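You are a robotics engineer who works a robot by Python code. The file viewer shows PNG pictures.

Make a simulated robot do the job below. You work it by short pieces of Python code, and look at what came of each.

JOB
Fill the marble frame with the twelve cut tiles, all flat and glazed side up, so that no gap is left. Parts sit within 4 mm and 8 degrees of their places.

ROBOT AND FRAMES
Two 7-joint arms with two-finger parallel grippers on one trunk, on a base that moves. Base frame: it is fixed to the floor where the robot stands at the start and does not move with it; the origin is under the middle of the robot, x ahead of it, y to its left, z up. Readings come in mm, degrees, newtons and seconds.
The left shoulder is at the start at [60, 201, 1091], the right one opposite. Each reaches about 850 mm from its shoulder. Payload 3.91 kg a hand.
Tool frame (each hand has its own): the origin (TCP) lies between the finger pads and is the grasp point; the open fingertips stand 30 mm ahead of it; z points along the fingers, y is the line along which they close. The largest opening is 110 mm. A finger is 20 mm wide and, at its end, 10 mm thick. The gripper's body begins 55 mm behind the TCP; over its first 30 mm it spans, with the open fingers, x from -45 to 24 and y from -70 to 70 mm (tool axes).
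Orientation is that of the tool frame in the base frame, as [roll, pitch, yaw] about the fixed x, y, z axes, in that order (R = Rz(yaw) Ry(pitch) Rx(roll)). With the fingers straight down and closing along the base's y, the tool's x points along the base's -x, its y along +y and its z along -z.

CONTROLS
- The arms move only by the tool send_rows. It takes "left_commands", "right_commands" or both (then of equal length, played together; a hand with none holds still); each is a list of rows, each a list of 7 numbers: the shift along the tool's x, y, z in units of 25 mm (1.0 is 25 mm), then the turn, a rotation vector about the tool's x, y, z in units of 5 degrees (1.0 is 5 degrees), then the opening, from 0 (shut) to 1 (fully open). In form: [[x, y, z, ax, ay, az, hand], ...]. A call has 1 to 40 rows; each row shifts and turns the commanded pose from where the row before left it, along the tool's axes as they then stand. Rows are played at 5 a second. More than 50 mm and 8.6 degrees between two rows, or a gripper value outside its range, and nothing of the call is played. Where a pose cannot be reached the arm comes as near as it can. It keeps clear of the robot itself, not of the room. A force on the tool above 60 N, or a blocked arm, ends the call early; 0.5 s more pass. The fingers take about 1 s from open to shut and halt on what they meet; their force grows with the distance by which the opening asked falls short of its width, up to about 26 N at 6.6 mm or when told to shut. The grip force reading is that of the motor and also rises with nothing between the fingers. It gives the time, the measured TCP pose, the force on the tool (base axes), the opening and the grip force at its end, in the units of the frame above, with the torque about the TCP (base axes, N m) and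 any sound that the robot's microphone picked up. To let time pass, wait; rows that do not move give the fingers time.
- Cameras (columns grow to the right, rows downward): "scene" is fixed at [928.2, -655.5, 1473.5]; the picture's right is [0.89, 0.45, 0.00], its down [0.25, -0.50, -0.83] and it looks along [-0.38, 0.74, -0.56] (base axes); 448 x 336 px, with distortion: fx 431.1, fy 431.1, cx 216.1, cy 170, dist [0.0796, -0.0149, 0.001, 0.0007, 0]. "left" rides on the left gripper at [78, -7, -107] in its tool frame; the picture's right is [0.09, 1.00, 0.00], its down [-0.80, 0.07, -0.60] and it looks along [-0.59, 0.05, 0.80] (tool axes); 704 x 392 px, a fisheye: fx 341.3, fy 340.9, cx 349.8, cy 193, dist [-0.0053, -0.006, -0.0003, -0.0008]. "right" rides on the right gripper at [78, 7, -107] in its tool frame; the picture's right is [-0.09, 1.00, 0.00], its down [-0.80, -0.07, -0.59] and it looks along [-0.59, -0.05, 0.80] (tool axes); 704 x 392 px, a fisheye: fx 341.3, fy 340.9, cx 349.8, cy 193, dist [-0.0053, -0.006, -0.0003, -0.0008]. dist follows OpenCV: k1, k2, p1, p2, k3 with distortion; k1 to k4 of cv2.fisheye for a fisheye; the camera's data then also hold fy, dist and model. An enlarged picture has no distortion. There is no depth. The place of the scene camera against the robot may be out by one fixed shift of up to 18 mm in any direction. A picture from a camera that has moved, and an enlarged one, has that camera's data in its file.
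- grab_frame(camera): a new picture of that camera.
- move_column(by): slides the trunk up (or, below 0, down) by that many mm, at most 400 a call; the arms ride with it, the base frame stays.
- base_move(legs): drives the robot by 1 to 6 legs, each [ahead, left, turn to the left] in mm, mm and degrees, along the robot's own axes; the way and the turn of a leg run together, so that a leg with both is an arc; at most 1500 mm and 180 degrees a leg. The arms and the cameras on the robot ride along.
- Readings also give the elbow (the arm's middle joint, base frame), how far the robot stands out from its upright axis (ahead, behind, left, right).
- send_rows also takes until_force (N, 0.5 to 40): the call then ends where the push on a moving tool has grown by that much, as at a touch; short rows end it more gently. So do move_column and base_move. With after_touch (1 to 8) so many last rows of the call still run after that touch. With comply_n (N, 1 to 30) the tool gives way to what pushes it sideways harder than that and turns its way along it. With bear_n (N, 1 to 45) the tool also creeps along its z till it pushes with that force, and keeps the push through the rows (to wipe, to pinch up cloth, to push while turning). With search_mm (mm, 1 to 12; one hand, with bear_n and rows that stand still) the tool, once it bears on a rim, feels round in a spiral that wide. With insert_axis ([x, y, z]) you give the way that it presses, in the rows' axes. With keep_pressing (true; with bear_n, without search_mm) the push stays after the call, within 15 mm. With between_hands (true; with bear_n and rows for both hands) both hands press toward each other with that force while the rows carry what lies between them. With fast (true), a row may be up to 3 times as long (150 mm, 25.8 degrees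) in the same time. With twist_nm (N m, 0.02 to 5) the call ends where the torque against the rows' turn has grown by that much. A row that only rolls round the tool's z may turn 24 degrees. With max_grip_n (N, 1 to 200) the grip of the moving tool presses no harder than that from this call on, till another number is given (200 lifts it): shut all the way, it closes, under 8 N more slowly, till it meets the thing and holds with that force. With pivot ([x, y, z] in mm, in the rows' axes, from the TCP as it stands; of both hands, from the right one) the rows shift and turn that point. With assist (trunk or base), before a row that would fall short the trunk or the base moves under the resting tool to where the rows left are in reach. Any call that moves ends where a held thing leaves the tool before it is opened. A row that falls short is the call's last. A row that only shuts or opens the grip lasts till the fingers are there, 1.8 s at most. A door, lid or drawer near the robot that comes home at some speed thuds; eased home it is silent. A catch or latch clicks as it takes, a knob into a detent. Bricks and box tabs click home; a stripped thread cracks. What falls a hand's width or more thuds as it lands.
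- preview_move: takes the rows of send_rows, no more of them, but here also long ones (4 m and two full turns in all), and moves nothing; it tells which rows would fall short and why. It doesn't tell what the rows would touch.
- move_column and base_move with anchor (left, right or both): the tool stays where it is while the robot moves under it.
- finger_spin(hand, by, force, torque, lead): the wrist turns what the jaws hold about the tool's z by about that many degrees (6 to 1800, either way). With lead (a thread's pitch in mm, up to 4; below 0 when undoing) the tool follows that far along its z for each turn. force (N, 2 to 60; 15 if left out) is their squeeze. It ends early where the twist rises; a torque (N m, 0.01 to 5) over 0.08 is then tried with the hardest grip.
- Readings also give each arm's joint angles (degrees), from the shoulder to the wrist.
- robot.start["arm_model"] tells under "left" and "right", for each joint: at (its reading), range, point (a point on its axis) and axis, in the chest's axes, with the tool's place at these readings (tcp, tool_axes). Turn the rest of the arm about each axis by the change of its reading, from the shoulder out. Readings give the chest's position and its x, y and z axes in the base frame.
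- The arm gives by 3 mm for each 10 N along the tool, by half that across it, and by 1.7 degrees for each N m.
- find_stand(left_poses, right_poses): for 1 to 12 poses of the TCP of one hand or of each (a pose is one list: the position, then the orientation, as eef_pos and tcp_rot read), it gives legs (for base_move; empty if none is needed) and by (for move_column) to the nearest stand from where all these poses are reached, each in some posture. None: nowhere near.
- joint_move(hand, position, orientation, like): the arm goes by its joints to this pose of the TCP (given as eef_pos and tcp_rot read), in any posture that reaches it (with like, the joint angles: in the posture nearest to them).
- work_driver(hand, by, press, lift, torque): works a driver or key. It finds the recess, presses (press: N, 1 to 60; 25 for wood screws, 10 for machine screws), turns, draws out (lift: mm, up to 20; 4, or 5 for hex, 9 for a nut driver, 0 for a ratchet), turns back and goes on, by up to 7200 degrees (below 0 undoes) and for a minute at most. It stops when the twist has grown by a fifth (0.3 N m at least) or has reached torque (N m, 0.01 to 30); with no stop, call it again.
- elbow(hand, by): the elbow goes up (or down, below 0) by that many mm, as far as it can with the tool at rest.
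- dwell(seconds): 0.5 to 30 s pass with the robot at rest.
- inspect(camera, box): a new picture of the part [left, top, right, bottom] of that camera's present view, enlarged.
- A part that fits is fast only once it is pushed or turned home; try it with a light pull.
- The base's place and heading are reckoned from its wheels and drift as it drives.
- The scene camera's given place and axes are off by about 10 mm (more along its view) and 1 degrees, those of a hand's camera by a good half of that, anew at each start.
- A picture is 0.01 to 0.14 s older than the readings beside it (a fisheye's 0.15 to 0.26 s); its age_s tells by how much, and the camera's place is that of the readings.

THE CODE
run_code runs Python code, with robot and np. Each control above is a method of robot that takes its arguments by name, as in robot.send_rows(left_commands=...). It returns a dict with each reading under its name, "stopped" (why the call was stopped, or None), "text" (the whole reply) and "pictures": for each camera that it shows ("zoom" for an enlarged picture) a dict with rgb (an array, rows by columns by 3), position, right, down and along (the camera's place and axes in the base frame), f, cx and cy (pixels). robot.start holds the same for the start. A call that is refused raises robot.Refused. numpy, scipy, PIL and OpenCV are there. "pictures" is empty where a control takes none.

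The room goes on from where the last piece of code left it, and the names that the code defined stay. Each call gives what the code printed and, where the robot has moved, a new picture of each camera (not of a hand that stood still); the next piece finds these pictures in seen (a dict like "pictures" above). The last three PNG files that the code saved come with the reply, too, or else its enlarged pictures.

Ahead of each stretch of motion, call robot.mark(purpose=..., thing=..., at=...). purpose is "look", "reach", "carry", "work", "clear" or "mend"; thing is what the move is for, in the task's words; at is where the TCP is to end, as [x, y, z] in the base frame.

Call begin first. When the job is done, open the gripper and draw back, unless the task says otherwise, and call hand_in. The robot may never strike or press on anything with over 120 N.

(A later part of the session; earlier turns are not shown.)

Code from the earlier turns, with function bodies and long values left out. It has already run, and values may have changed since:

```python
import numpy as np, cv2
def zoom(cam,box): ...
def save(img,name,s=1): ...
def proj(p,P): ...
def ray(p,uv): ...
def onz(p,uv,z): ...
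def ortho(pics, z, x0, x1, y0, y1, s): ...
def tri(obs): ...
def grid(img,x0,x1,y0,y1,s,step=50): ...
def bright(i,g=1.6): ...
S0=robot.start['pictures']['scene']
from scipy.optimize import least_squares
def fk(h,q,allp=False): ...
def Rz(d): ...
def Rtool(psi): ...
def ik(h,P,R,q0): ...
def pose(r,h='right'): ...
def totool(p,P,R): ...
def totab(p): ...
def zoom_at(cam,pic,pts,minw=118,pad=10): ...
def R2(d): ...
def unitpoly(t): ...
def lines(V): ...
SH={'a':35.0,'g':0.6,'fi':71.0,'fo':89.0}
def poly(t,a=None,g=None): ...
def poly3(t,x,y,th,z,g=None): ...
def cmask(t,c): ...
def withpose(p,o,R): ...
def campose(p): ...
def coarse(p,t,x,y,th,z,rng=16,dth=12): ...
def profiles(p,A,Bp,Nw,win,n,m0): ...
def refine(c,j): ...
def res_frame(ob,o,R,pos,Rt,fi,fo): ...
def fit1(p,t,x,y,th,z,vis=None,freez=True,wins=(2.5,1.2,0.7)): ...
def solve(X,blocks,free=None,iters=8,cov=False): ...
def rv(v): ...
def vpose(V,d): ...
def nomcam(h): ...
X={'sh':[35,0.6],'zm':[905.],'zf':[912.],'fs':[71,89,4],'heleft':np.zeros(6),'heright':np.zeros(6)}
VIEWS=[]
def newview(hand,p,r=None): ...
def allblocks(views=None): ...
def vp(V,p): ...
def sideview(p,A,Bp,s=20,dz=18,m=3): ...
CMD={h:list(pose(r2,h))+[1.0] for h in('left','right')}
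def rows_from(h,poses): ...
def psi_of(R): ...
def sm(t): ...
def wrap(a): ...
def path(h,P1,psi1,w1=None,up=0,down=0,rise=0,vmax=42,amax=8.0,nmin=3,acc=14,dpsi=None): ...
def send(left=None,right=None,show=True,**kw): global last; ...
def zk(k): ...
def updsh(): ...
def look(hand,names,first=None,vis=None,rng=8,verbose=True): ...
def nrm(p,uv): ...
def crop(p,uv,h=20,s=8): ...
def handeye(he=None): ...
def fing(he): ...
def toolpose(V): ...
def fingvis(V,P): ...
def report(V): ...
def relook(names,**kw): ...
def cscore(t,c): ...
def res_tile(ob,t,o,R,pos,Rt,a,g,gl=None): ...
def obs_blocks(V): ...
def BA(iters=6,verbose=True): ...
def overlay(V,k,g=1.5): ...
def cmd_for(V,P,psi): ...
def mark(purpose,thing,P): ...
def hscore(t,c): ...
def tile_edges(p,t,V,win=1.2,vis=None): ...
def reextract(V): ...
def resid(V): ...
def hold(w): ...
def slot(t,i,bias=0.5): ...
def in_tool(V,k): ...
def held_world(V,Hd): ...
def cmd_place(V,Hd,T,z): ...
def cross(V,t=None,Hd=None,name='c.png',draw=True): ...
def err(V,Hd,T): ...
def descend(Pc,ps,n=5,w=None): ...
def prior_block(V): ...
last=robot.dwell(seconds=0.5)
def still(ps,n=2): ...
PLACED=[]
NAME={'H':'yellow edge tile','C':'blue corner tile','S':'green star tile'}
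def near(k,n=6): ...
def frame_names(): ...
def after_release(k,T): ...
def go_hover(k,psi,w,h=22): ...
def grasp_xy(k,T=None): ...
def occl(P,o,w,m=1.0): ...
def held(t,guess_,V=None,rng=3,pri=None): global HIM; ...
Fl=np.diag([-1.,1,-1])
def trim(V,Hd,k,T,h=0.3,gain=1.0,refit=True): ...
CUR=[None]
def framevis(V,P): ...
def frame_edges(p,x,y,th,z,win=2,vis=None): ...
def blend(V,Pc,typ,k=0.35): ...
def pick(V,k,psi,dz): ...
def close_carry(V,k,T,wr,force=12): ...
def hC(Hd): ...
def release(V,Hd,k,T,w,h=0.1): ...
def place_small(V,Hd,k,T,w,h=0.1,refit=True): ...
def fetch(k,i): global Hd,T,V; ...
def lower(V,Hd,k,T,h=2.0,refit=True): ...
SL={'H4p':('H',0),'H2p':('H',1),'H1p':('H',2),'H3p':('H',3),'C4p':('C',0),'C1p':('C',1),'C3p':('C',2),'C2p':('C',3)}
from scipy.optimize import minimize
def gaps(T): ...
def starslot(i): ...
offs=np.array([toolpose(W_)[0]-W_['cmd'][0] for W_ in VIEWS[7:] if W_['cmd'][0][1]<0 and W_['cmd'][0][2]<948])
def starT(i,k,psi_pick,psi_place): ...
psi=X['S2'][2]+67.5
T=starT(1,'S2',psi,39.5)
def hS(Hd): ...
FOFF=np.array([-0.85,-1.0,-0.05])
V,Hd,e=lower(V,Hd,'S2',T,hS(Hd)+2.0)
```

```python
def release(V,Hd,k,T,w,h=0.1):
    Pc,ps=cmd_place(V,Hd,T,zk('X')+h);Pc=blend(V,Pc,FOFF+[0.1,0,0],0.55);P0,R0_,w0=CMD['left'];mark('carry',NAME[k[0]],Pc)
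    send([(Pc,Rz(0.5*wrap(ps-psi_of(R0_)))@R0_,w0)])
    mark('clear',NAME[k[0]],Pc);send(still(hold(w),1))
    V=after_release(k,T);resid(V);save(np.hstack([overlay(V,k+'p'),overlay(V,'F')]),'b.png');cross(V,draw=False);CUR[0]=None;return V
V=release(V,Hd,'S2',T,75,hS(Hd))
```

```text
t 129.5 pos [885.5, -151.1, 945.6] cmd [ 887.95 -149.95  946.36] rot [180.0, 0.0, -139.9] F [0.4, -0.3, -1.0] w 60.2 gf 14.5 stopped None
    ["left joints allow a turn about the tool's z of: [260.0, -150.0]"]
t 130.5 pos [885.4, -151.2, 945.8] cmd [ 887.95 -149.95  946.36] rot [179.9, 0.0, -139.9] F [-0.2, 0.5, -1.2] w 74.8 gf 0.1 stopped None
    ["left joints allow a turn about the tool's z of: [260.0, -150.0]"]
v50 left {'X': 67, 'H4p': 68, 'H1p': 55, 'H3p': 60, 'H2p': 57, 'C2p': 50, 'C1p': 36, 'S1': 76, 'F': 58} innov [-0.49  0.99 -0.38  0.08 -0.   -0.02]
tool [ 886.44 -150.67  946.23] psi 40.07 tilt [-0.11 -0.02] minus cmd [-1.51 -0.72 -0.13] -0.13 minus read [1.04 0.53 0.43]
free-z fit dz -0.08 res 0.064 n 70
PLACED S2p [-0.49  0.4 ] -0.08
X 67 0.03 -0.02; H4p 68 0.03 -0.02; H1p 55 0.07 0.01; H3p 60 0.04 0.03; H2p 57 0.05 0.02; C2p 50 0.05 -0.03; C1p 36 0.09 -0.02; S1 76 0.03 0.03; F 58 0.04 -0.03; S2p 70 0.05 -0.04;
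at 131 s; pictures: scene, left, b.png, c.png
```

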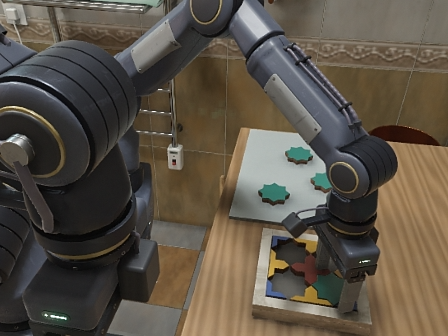

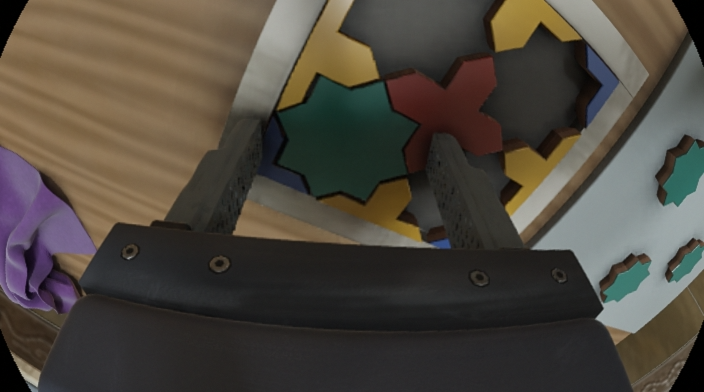

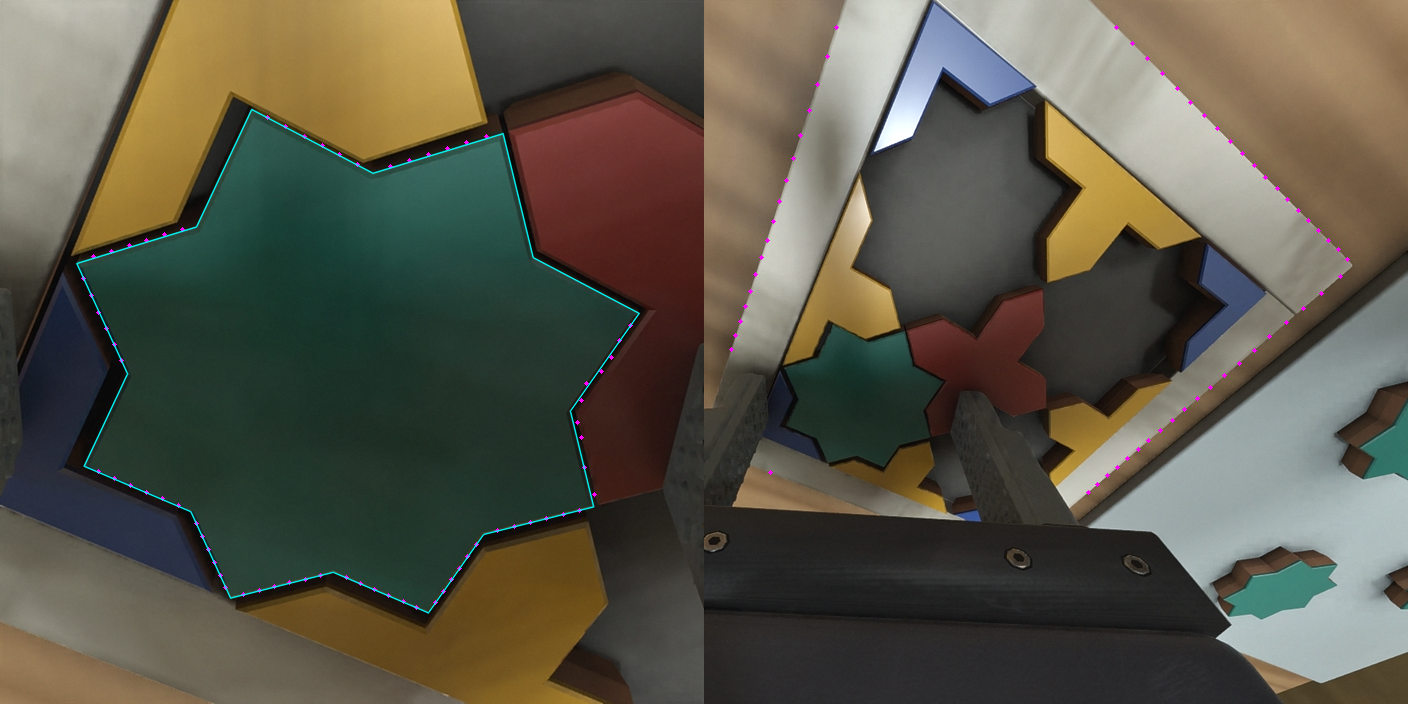

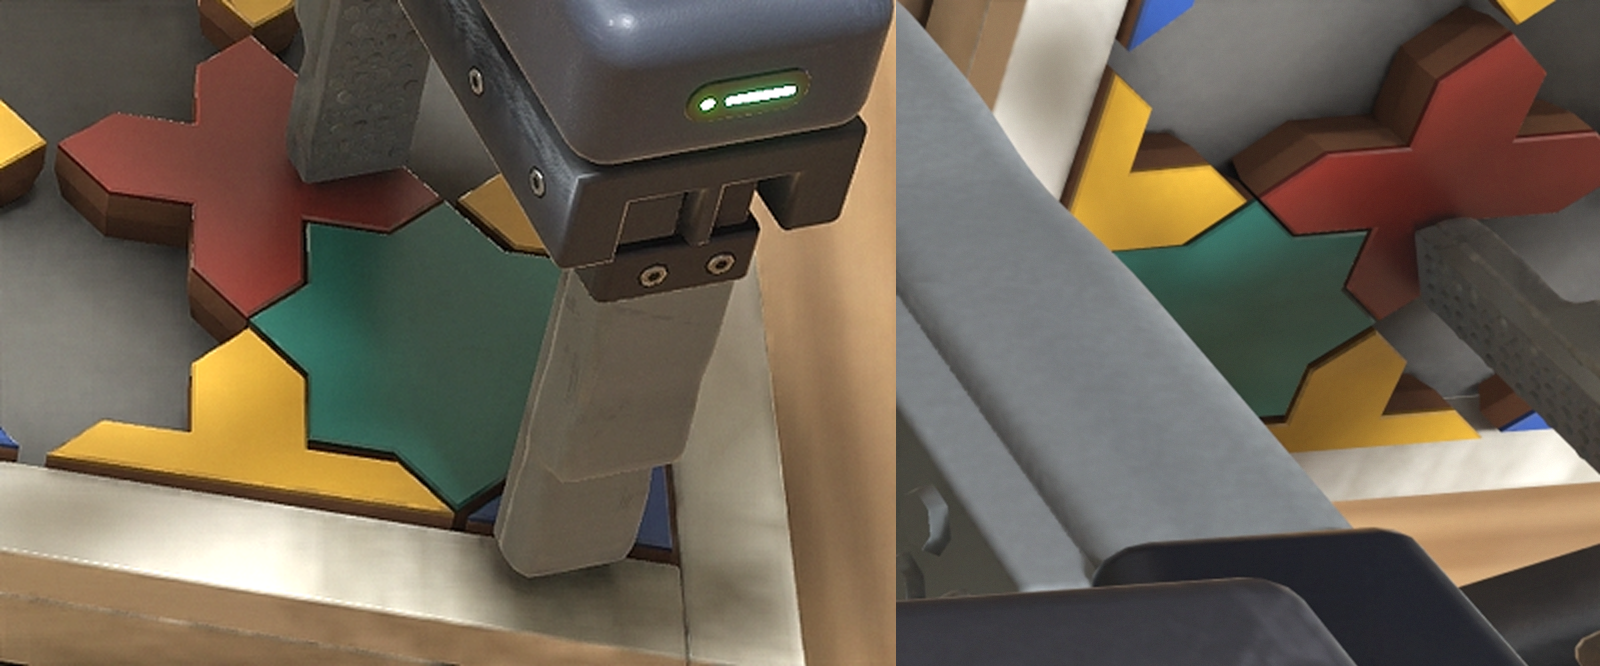

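```python
MOFF=np.array([-0.2,-0.8,0.1])
def fetchS(k,i):
    global V,Hd,T,e
    psi=X[k][2]+22.5;V=go_hover(k,psi,75)
    assert k in V['obs'] and np.linalg.norm(toolpose(V)[0]-V['cmd'][0])<3.5;resid(V)
    V,e=pick(V,k,psi,26.2)
    assert abs(e).max()<2.0 and e[2]>-1.0
    T=starT(i,k,psi,39.5);V,Hd=close_carry(V,k,T,(55,64),force=18)
    e=err(V,Hd,T);assert abs(e[0]).max()<3.5 and abs(e[1])<2 and 15<e[2]<20 and abs(held_world(V,Hd)[2]).max()<2.5
    V,Hd,e=lower(V,Hd,k,T,hS(Hd)+2.0)
FOFF=np.array([-1.0,-0.9,-0.05])
fetchS('S3',2)
```

```text
t 134.2 pos [794.2, 150.2, 954.0] cmd [794.23 151.17 955.22] rot [-179.8, -0.1, -143.6] F [0.0, 0.0, 0.0] w 74.8 gf 0.1 stopped None
    ["left joints allow a turn about the tool's z of: [220.0, -200.0]"]
v51 left {'S3': 83, 'S4': 96} innov [-0.42  0.38  0.51  0.06  0.02  0.03]
tool [794.19 149.96 955.2 ] psi 36.37 tilt [-0.06 -0.19] minus cmd [-0.04 -1.21 -0.02] 0.04 minus read [-0.01 -0.24  1.2 ]
S3 83 0.01 0.0; S4 96 0.03 0.0; 
t 136.0 pos [793.8, 152.4, 927.8] cmd [794.37 152.11 929.39] rot [-179.8, -0.1, -143.8] F [0.9, 0.1, -0.8] w 74.8 gf 0.0 stopped None
    ["left joints allow a turn about the tool's z of: [220.0, -200.0]"]
v52 left {'S3': 78, 'S4': 96} innov [ 1.06 -0.73 -0.53 -0.01  0.01  0.01]
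tool [794.69 150.81 928.19] psi 36.34 tilt [ 0.04 -0.21] minus cmd [ 0.33 -1.3  -1.2 ] 0.06 minus read [ 0.89 -1.59  0.39]
grasp err (tool axes) [-0.17 -0.56  1.23] 0.02
pocket 2 [ 0.09 -0.08] -0.09 min gap 0.59
t 136.9 pos [793.8, 151.9, 927.8] cmd [794.37 152.11 929.39] rot [-179.9, -0.2, -143.8] F [0.3, -0.3, 0.0] w 59.8 gf 14.1 stopped None
    ["left joints allow a turn about the tool's z of: [220.0, -200.0]"]
held [ -0.12   0.12 -22.21 -24.25  -0.08   0.18] exp [ -0.12   0.65 -22.52 -24.97] n [75] res 0.039 
t 140.0 pos [867.6, -85.2, 956.1] cmd [868.57 -83.04 955.55] rot [-179.8, -0.2, -141.3] F [-0.2, 0.5, -1.0] w 59.7 gf 15.1 stopped None
    ["left joints allow a turn about the tool's z of: [250.0, -160.0]"]
v53 left {'H3p': 52, 'C1p': 50, 'S2p': 77, 'S1': 83, 'F': 50} innov [ 0.75  0.11  0.76  0.05 -0.09  0.03]
tool [868.18 -85.19 955.09] psi 38.69 tilt [-0.08 -0.34] minus cmd [-0.39 -2.15 -0.46] -0.33 minus read [ 0.58  0.01 -1.01]
held [  0.18  -0.   -22.35 -24.43   0.     0.03] exp [ -0.12   0.12 -22.21 -24.25] n [74, 46] res 0.05 0.067
ERR frame axes [ 0.47 -1.42] deg -0.54 height 16.4 tilt [0.1  0.35]
H3p 52 0.1 0.08; C1p 50 0.05 -0.04; S2p 77 0.04 -0.03; S1 83 0.04 -0.01; F 50 0.04 -0.03; 
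ERR frame axes [ 0.47 -1.42] deg -0.54 height 16.4 tilt [0.1  0.35]
t 141.4 pos [867.6, -84.1, 947.5] cmd [868.39 -83.03 948.34] rot [-179.8, 0.1, -140.4] F [0.5, 0.4, -0.5] w 59.7 gf 15.6 stopped None
    ["left joints allow a turn about the tool's z of: [250.0, -160.0]"]
v54 left {'H1p': 16, 'H3p': 49, 'C3p': 21, 'C1p': 50, 'S2p': 73, 'S1': 84, 'F': 48} innov [0.38 0.03 0.03 0.05 0.02 0.06]
tool [867.92 -84.64 948.06] psi 39.54 tilt [ 0.12 -0.21] minus cmd [-0.47 -1.6  -0.28] -0.02 minus read [ 0.32 -0.54  0.56]
held [  0.24   0.01 -22.4  -24.5   -0.03  -0.15] exp [  0.18  -0.   -22.35 -24.43] n [74, 48] res 0.036 0.1
ERR frame axes [ 0.53 -0.75] deg 0.26 height 9.31 tilt [-0.25  0.14]
H1p 16 0.11 -0.1; H3p 49 0.04 0.02; C3p 21 0.14 0.14; C1p 50 0.02 -0.02; S2p 73 0.04 0.0; S1 84 0.03 0.0; F 48 0.04 -0.03;
at 141 s; pictures: scene, left, a.png, b.png, c.png
```

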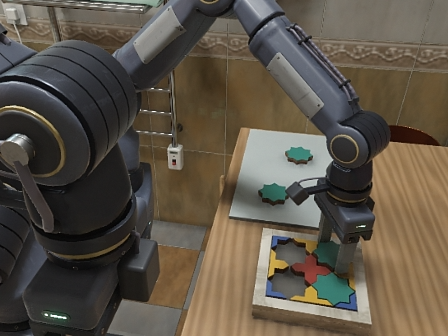

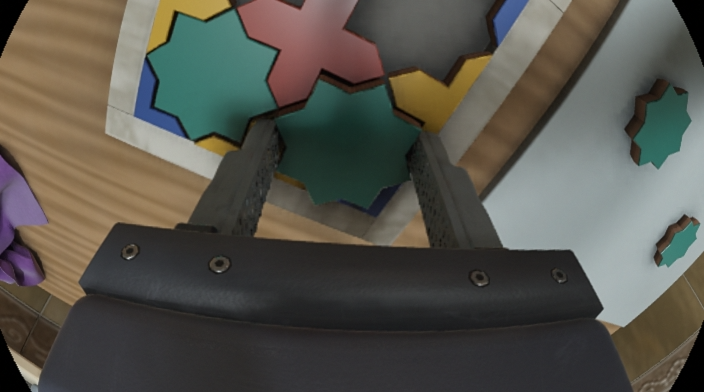

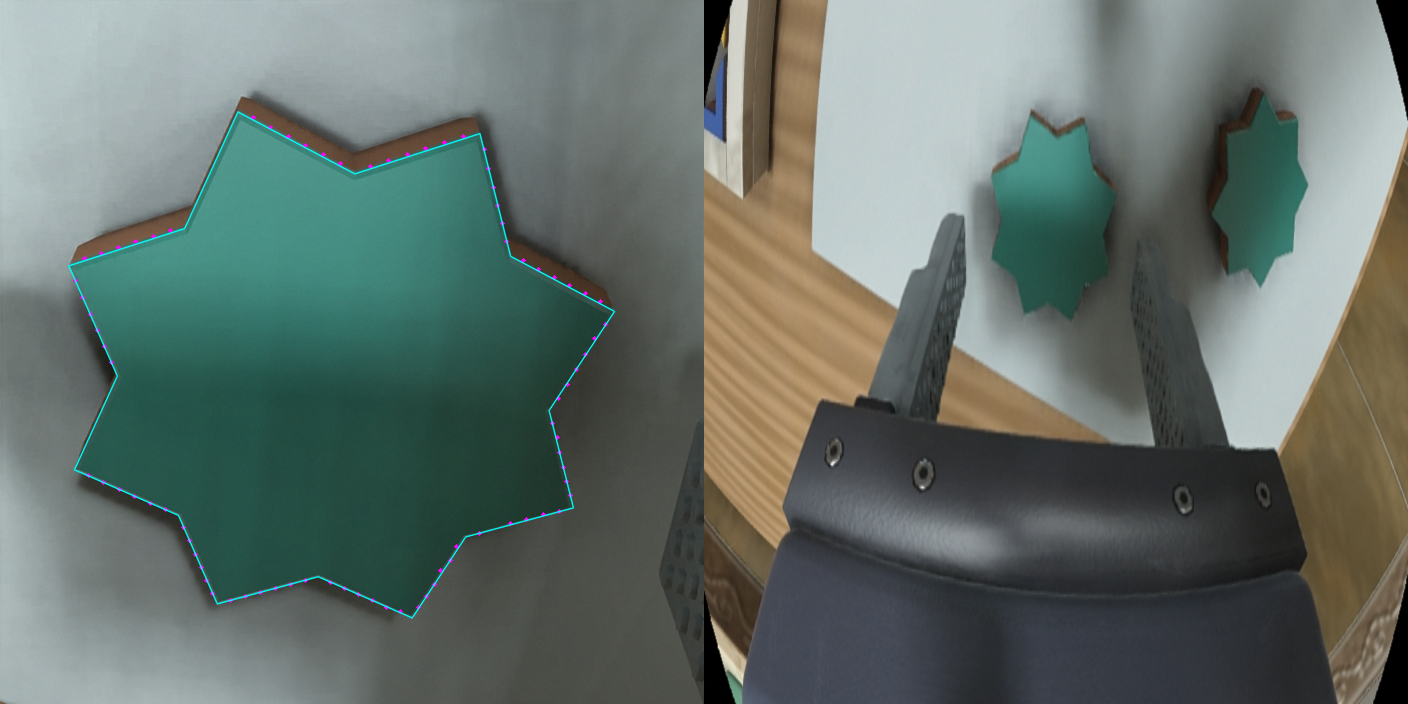

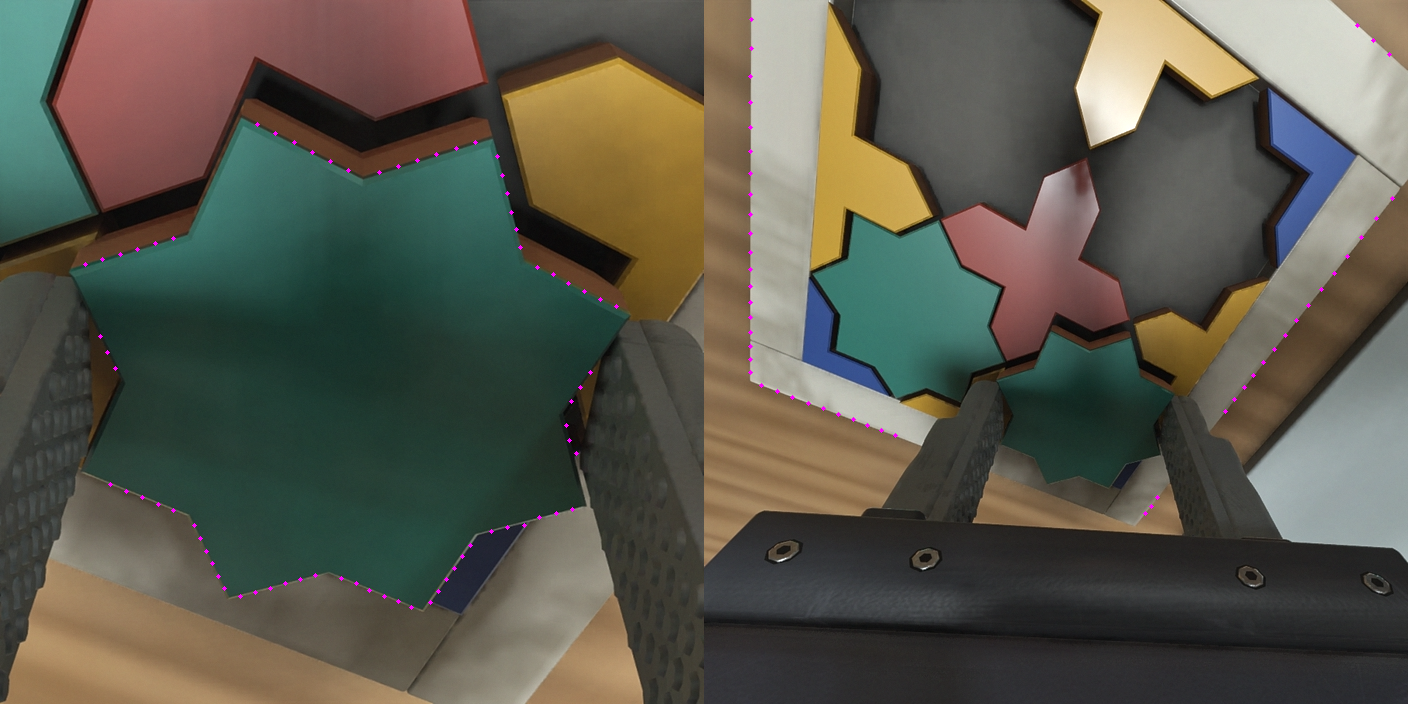

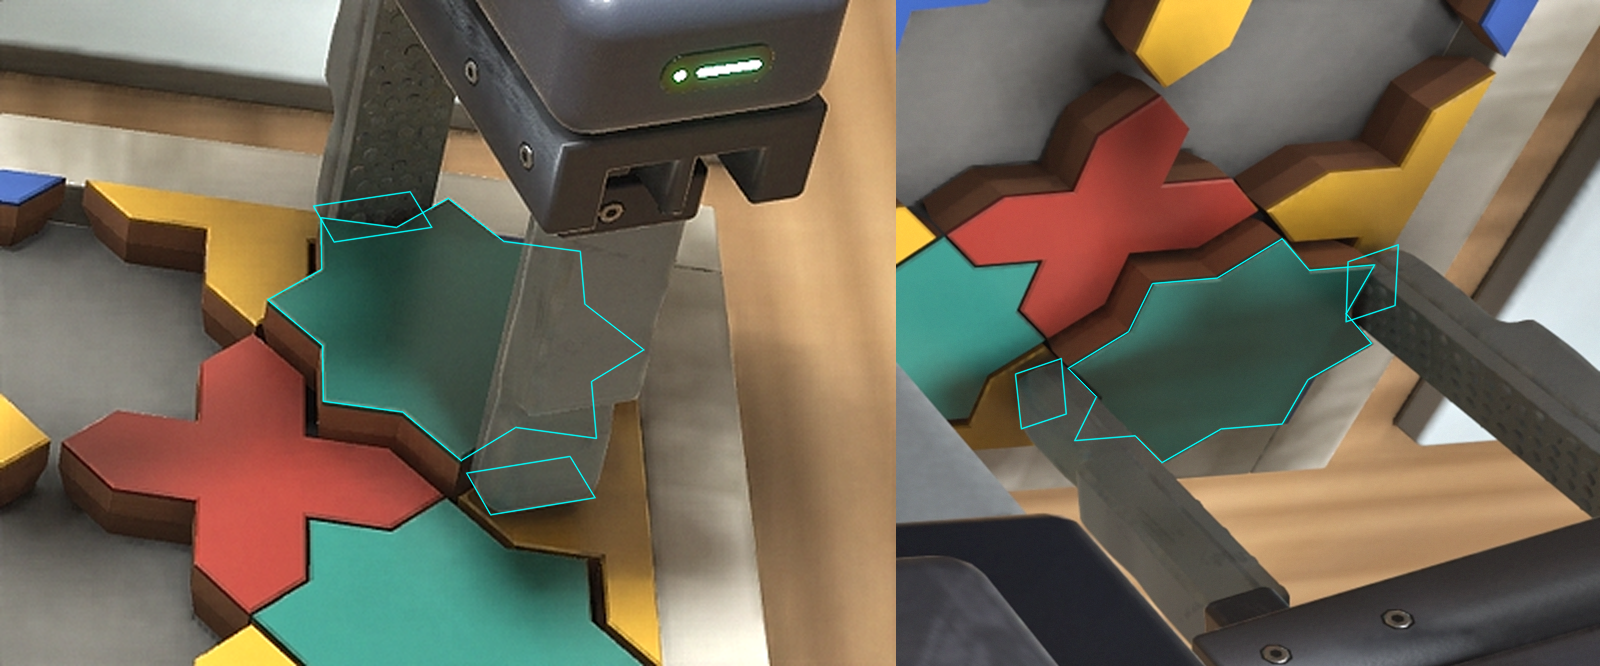

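```python
FOFF=np.array([-0.7,-1.2,-0.15])
V=release(V,Hd,'S3',T,75,hS(Hd)-0.2)
```

```text
t 141.9 pos [866.8, -85.2, 946.9] cmd [867.72 -82.65 946.18] rot [-179.8, 0.0, -140.4] F [-0.2, 0.4, -0.9] w 59.7 gf 16.2 stopped None
    ["left joints allow a turn about the tool's z of: [250.0, -160.0]"]
t 142.9 pos [866.7, -85.2, 947.2] cmd [867.72 -82.65 946.18] rot [-179.9, 0.0, -140.4] F [0.4, -0.7, -0.2] w 74.7 gf 0.2 stopped None
    ["left joints allow a turn about the tool's z of: [250.0, -160.0]"]
v55 left {'H1p': 35, 'H3p': 59, 'C1p': 50, 'S2p': 70, 'S1': 84, 'F': 47} innov [ 0.49  0.41  0.26  0.1   0.04 -0.02]
tool [866.95 -83.7  946.35] psi 39.53 tilt [ 0.05 -0.16] minus cmd [-0.77 -1.05  0.17] 0.1 minus read [ 0.25  1.5  -0.85]
free-z fit dz 1.48 res 0.104 n 76
PLACED S3p [-0.42  0.38] 0.3
H1p 35 0.1 0.03; H3p 59 0.1 0.1; C1p 50 0.02 -0.02; S2p 70 0.06 -0.03; S1 84 0.03 0.01; F 47 0.04 -0.03; S3p 76 0.04 0.04;
at 143 s; pictures: scene, left, b.png, c.png
```

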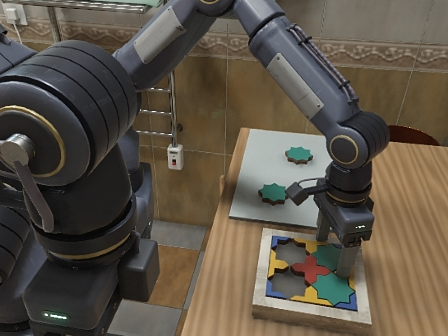

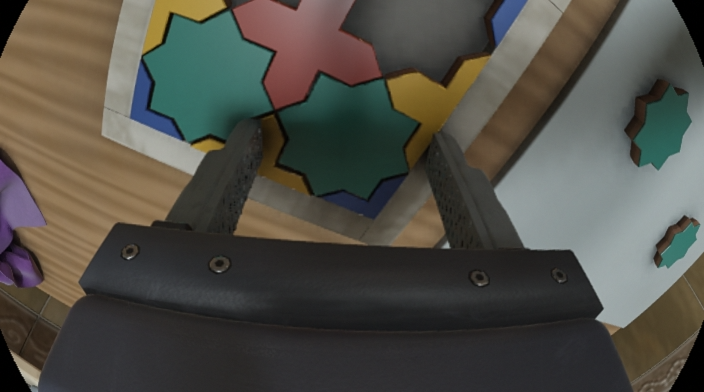

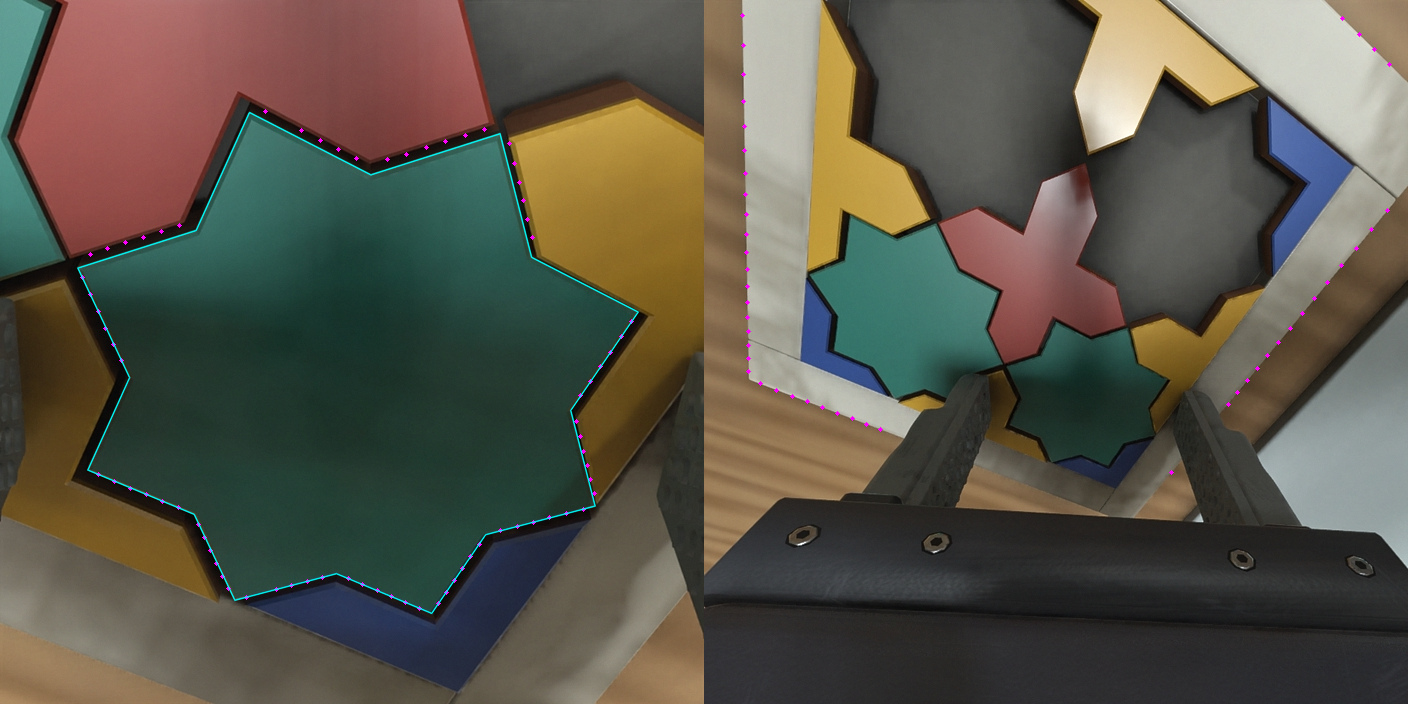

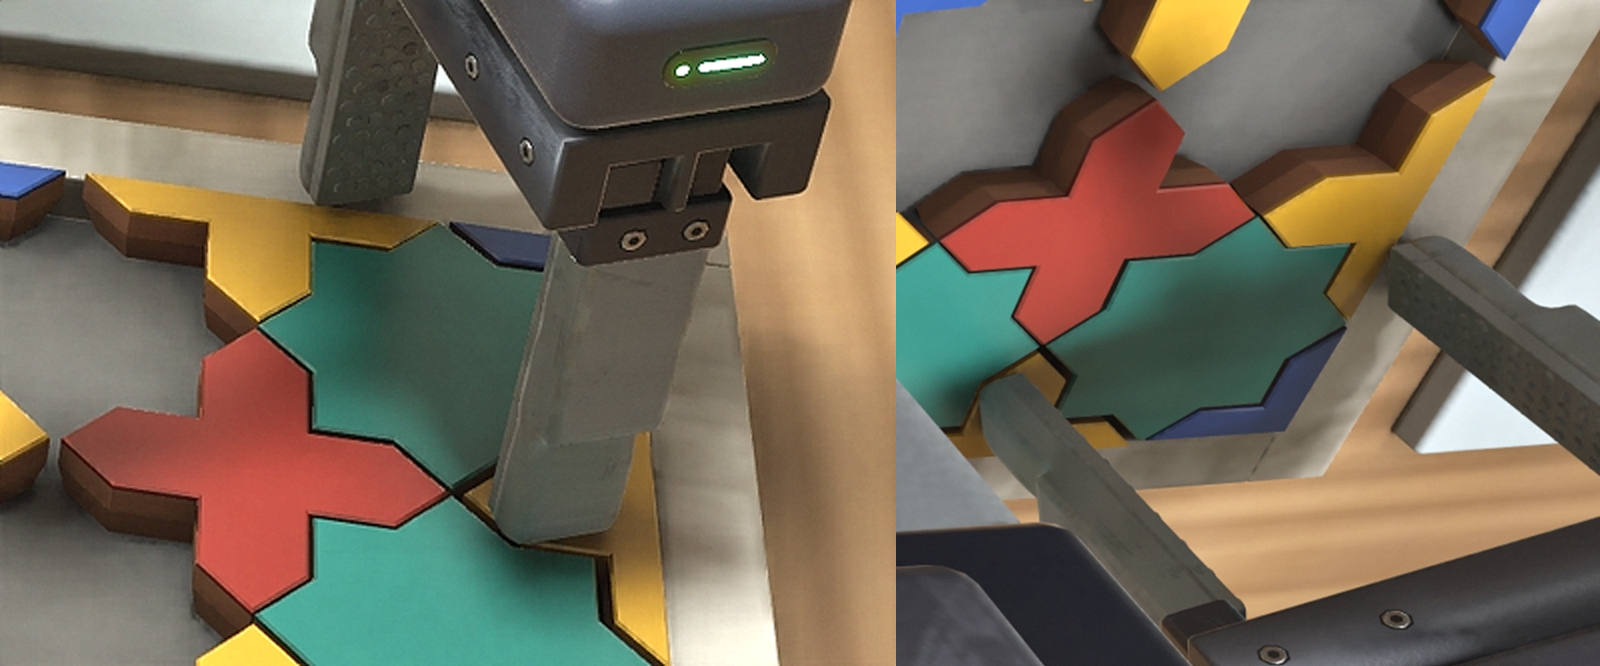

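```python
def check(k,V=None):
    Ps=[];P=poly3(k[0],*X[k],zk(k))
    for cam,W_,full in [('scene',VIEWS[2],S0),('right',VR,VR['full'])]+([('left',V,V['full'])] if V else []):
        p=zoom_at(cam,vp(W_,full),P,pad=8)
        if p is None:continue
        p=vp(W_,p);vis=None
        if V:
            Pt,Rt=toolpose(V);vis=lambda Q:not occl(Rt.T@(Q-Pt),Rt.T@(p['position']-Pt),last['left_width']/2)
        Ps.append((p,tile_edges(p,k[0],P,1.0,vis)))
    def f(u):return np.concatenate([res_tile(ob,k[0],*campose(p),u[[0,1,3]],rv([u[4],u[5],0])@Rz(u[2]),SH['a'],SH['g']) for p,ob in Ps]+[u[4:]*0.01])
    s=least_squares(f,np.r_[X[k],zk(k),0,0],loss='soft_l1',f_scale=0.08);u=s.x
    print(k,'shift',u[:3]-X[k],'dz',round(u[3]-zk(k),2),'tilt',u[4:],'n',[len(o) for _,o in Ps],'res',round(np.median(abs(s.fun)),2));return u
VR=look('right',['X','H4p','H3p','C2p','S1','F'])
check('X',V);u=check('S3p',V);check('S2p',V)
assert abs(u[3]-zk('X'))<0.7 and abs(u[4:]).max()<1.5
fetchS('S4',3)
```

```text
v56 right {'X': 91, 'H4p': 76, 'H3p': 41, 'C2p': 50, 'S1': 96, 'F': 106} innov [-1.43  1.64  0.64  0.05 -0.11  0.04]
X shift [ 0.07 -0.2  -0.14] dz 0.46 tilt [ 0.48 -0.79] n [79, 79, 77] res 0.16
S3p shift [-0.35 -0.39 -0.06] dz 0.71 tilt [-0.07  0.04] n [59, 85, 84] res 0.17
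S2p shift [-0.11 -0.01  0.16] dz 0.17 tilt [0.15 0.38] n [86, 46, 75] res 0.13
Traceback (most recent call last):
  File "code55", line 16, in <module>
    assert abs(u[3]-zk('X'))<0.7 and abs(u[4:]).max()<1.5
           ^^^^^^^^^^^^^^^^^^^^^^^^^^^^^^^^^^^^^^^^^^^^^^
AssertionError
at 143 s; pictures: 640_zoom.png, 641_zoom.png, 642_zoom.png
```

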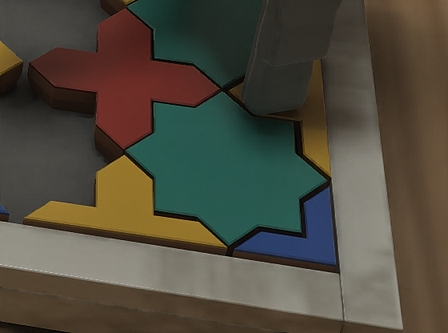

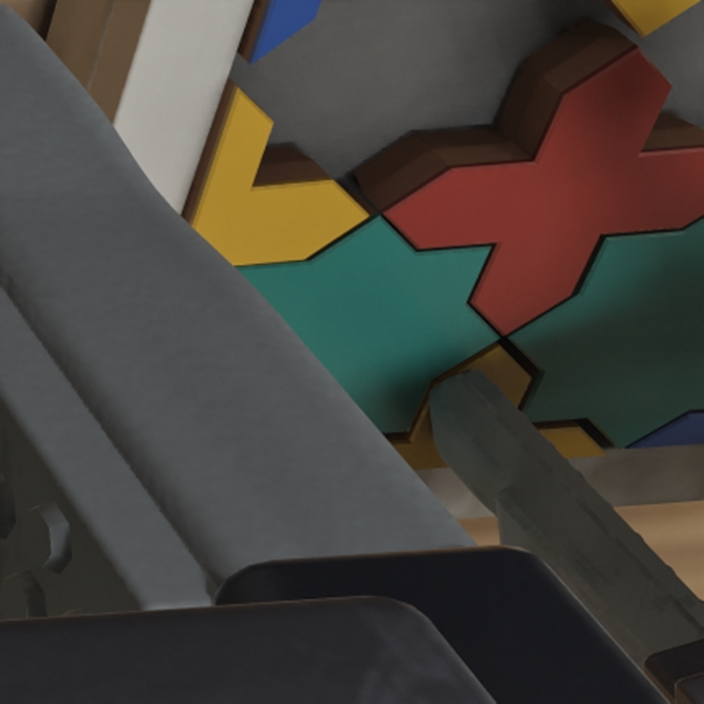

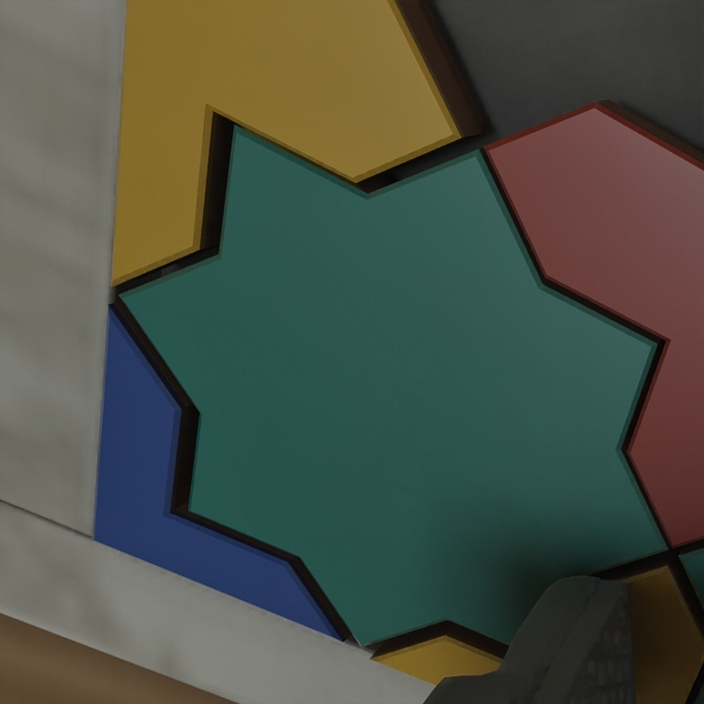

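```python
MOFF=np.array([-0.1,-0.9,-0.3])
fetchS('S4',3)
```

```text
t 146.0 pos [703.7, 228.2, 953.3] cmd [705.12 229.44 955.22] rot [179.8, 0.0, -146.5] F [0.2, 0.0, -0.5] w 74.7 gf 0.0 stopped None
    ["left joints allow a turn about the tool's z of: [200.0, -220.0]"]
v57 left {'S4': 84} innov [ 0.67 -0.14 -0.15  0.   -0.05  0.02]
tool [704.55 228.14 953.15] psi 33.46 tilt [-0.13  0.  ] minus cmd [-0.57 -1.3  -2.07] 0.16 minus read [ 0.85 -0.06 -0.15]
S4 84 0.06 0.01; 
t 147.5 pos [705.3, 229.7, 929.4] cmd [705.38 230.48 930.78] rot [179.8, -0.1, -147.0] F [0.4, 0.6, 0.6] w 74.7 gf 0.0 stopped None
    ["left joints allow a turn about the tool's z of: [200.0, -220.0]"]
v58 left {'S4': 83} innov [ 0.25 -0.08  0.62  0.03 -0.06  0.06]
tool [705.31 229.46 929.6 ] psi 32.96 tilt [-0.11  0.05] minus cmd [-0.08 -1.02 -1.18] -0.18 minus read [ 0.01 -0.24  0.2 ]
grasp err (tool axes) [-0.17 -0.08 -0.18] -0.34
pocket 3 [0.21 0.12] -0.17 min gap 1.0
t 148.4 pos [705.6, 228.3, 930.5] cmd [705.38 230.48 930.78] rot [180.0, 0.3, -147.0] F [0.5, 0.3, -0.8] w 59.8 gf 16.1 stopped None
    ["left joints allow a turn about the tool's z of: [200.0, -220.0]"]
held [  0.02   0.14 -22.29 -26.88  -0.15   0.05] exp [ -0.14   0.04 -22.16 -26.38] n [75] res 0.026 
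t 151.5 pos [800.5, -104.7, 956.1] cmd [ 801.52 -103.08  958.28] rot [-179.9, 0.1, -140.9] F [-0.6, 0.4, 0.3] w 59.7 gf 15.5 stopped None
    ["left joints allow a turn about the tool's z of: [260.0, -170.0]"]
v59 left {'H3p': 30, 'H2p': 69, 'C2p': 28, 'C4p': 40, 'C1p': 39, 'S2p': 50, 'S1': 84, 'X': 32, 'H4p': 56, 'S3p': 17, 'F': 86} innov [ 0.4   0.33  0.4  -0.18 -0.18  0.  ]
tool [ 801.26 -104.75  957.48] psi 39.27 tilt [ 0.26 -0.26] minus cmd [-0.26 -1.67 -0.8 ] 0.01 minus read [ 0.76 -0.05  1.38]
held [ -0.71  -0.11 -22.3  -26.23   0.09   0.67] exp [  0.02   0.14 -22.29 -26.88] n [69, 31] res 0.027 0.081
ERR frame axes [-0.17 -1.27] deg 0.17 height 17.0 tilt [0.31 0.62]
H3p 30 0.07 0.06; H2p 69 0.11 -0.02; C2p 28 0.03 -0.02; C4p 40 0.03 0.01; C1p 39 0.06 0.02; S2p 50 0.05 -0.05; S1 84 0.03 0.03; X 32 0.03 0.0; H4p 56 0.03 -0.01; S3p 17 0.31 -0.03; F 86 0.06 0.02; 
ERR frame axes [-0.17 -1.27] deg 0.17 height 17.0 tilt [0.31 0.62]
t 152.9 pos [800.4, -103.7, 948.5] cmd [ 801.8  -102.37  948.53] rot [-179.9, 0.0, -140.9] F [0.3, -0.4, -0.6] w 59.7 gf 15.4 stopped None
    ["left joints allow a turn about the tool's z of: [260.0, -170.0]"]
v60 left {'H4p': 66, 'H3p': 28, 'H2p': 71, 'C2p': 25, 'C4p': 40, 'S2p': 43, 'S1': 84, 'X': 32, 'C1p': 25, 'F': 82} innov [ 0.33 -0.83  0.57 -0.01  0.08  0.06]
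tool [ 801.37 -103.4   948.03] psi 39.13 tilt [ 0.03 -0.13] minus cmd [-0.43 -1.03 -0.5 ] 0.04 minus read [ 0.97  0.3  -0.47]
held [ -0.46  -0.03 -22.4  -26.78  -0.06   0.17] exp [ -0.71  -0.11 -22.3  -26.23] n [74, 32] res 0.029 0.1
ERR frame axes [0.45 0.25] deg -0.06 height 7.0 tilt [0.06 0.28]
H4p 66 0.02 0.01; H3p 28 0.03 0.03; H2p 71 0.1 -0.04; C2p 25 0.02 -0.02; C4p 40 0.02 0.01; S2p 43 0.07 -0.01; S1 84 0.03 0.03; X 32 0.04 0.01; C1p 25 0.05 0.01; F 82 0.07 0.04;
at 153 s; pictures: scene, left, a.png, b.png, c.png
```

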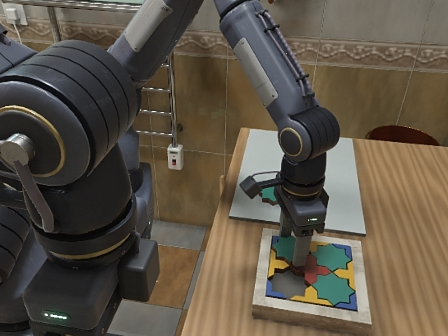

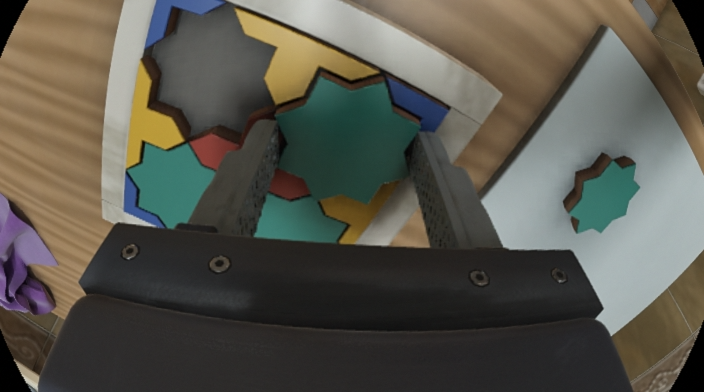

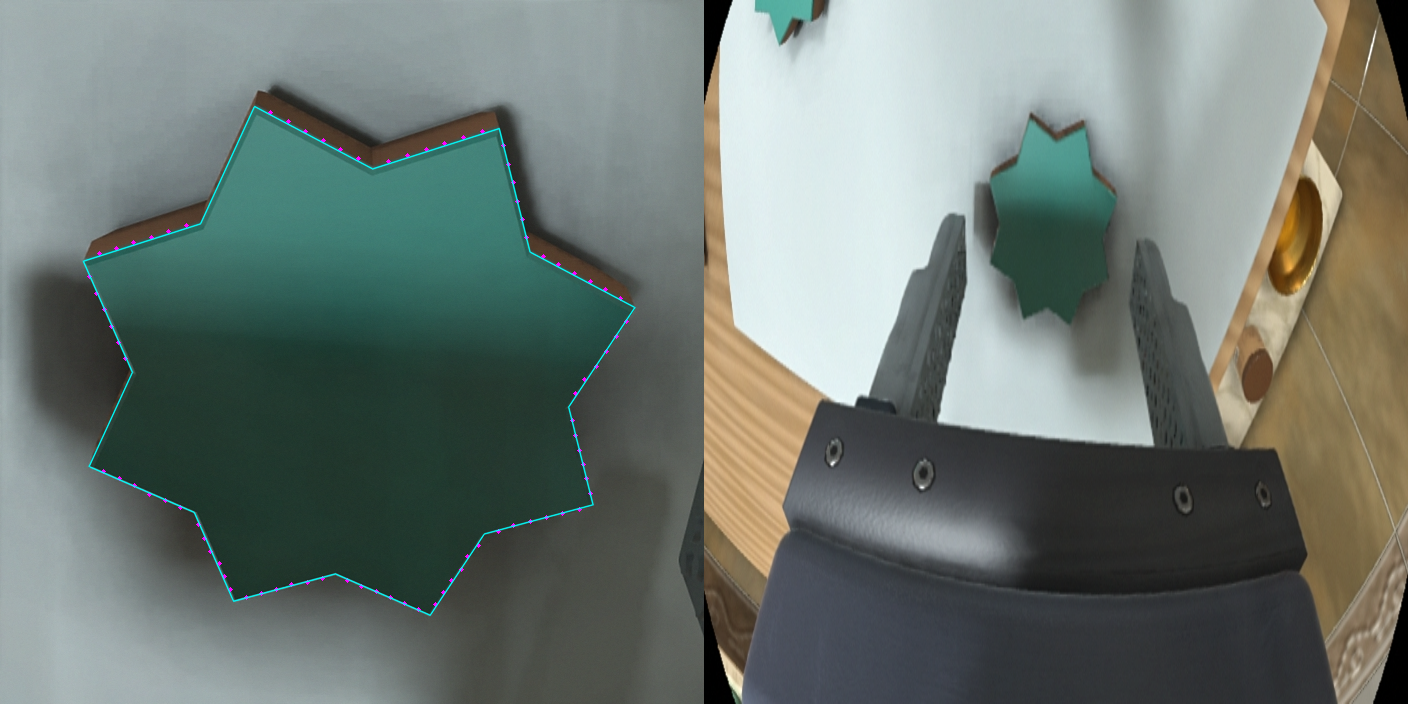

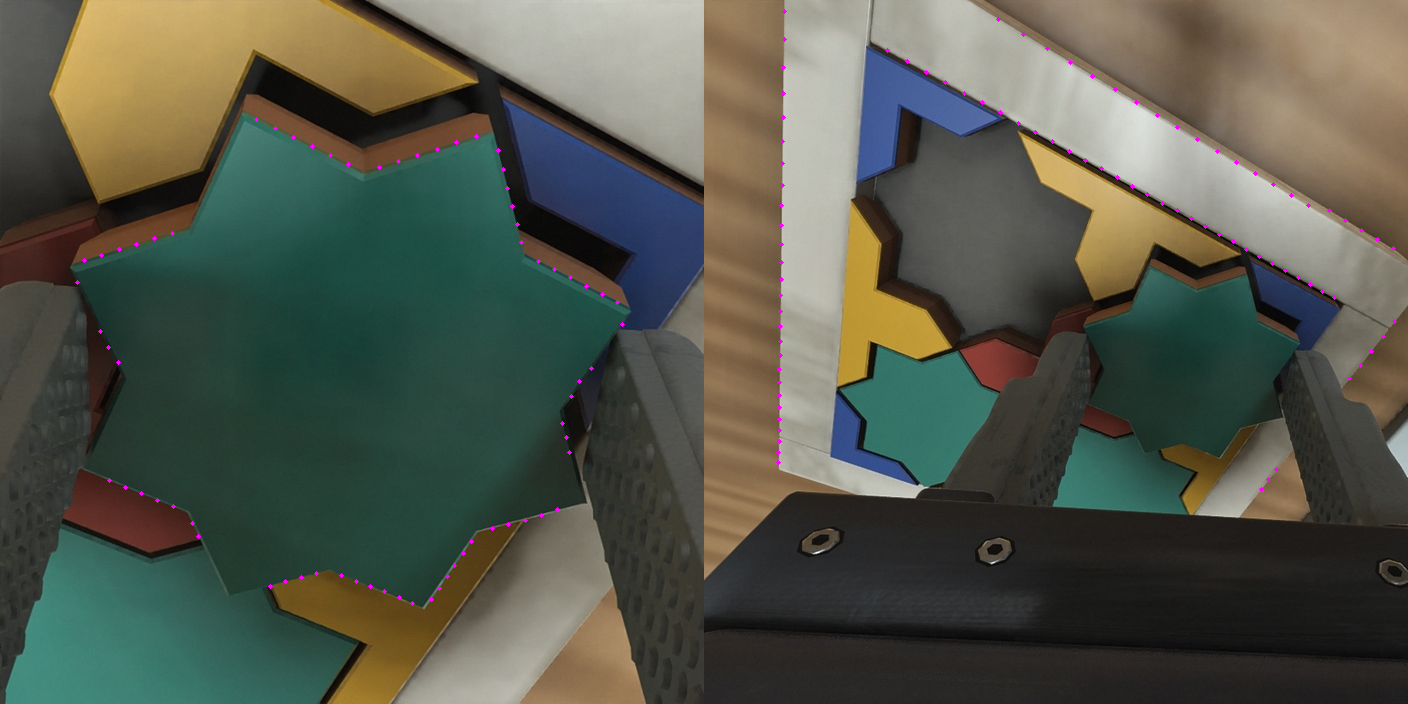

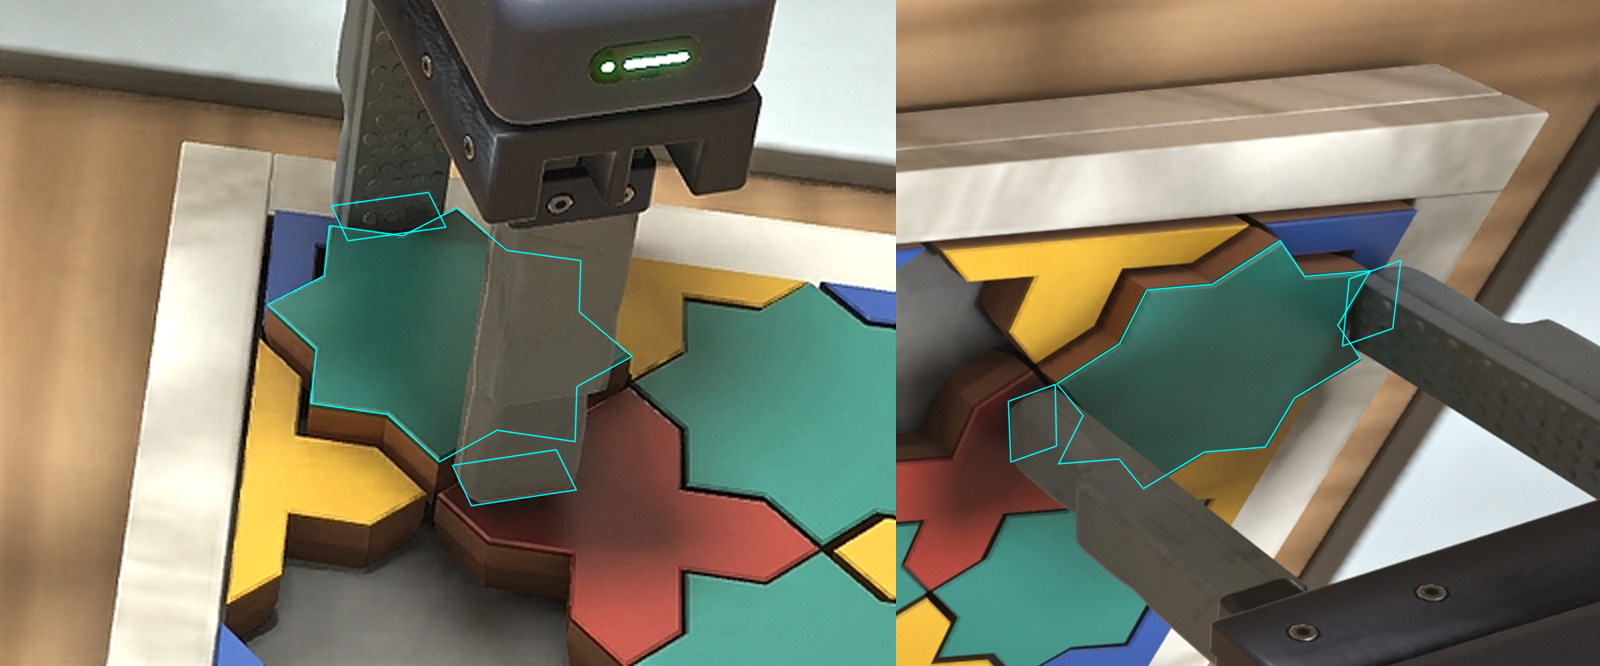

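```python
V=release(V,Hd,'S4',T,75,hS(Hd))
for k in('H2p','H4p','C4p'):
    old=X[k].copy();solve(X,obs_blocks(VIEWS[-1])+obs_blocks(VIEWS[-2]),free=[k]);print(k,X[k]-old)
```

```text
t 153.4 pos [798.8, -104.0, 946.0] cmd [ 801.52 -102.66  946.51] rot [-179.9, 0.0, -140.9] F [-0.4, 0.8, -0.6] w 59.7 gf 15.8 stopped None
    ["left joints allow a turn about the tool's z of: [260.0, -170.0]"]
t 154.4 pos [800.4, -104.0, 945.8] cmd [ 801.52 -102.66  946.51] rot [-180.0, 0.0, -140.7] F [0.6, -0.1, -0.2] w 74.6 gf 0.0 stopped None
    ["left joints allow a turn about the tool's z of: [260.0, -170.0]"]
v61 left {'X': 42, 'H4p': 72, 'H3p': 47, 'H2p': 70, 'C2p': 28, 'C4p': 40, 'C1p': 23, 'S2p': 38, 'S3p': 20, 'S1': 82, 'F': 78} innov [ 1.21  0.81 -0.16  0.02  0.11  0.03]
tool [ 800.86 -103.43  945.66] psi 39.14 tilt [-0.01 -0.11] minus cmd [-0.66 -0.77 -0.85] 0.02 minus read [ 0.46  0.57 -0.14]
free-z fit dz 0.06 res 0.053 n 68
PLACED S4p [0.02 0.4 ] -0.11
X 42 0.03 -0.02; H4p 72 0.02 -0.0; H3p 47 0.05 0.05; H2p 70 0.11 -0.0; C2p 28 0.03 -0.0; C4p 40 0.03 -0.0; C1p 23 0.05 -0.01; S2p 38 0.07 -0.01; S3p 20 0.41 -0.33; S1 82 0.04 0.04; F 78 0.06 0.04; S4p 68 0.02 -0.02; 
H2p [-0.09  0.08 -0.07]
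H4p [ 0.03 -0.01  0.08]
C4p [0.02 0.02 0.13]
at 154 s; pictures: scene, left, b.png, c.png
```

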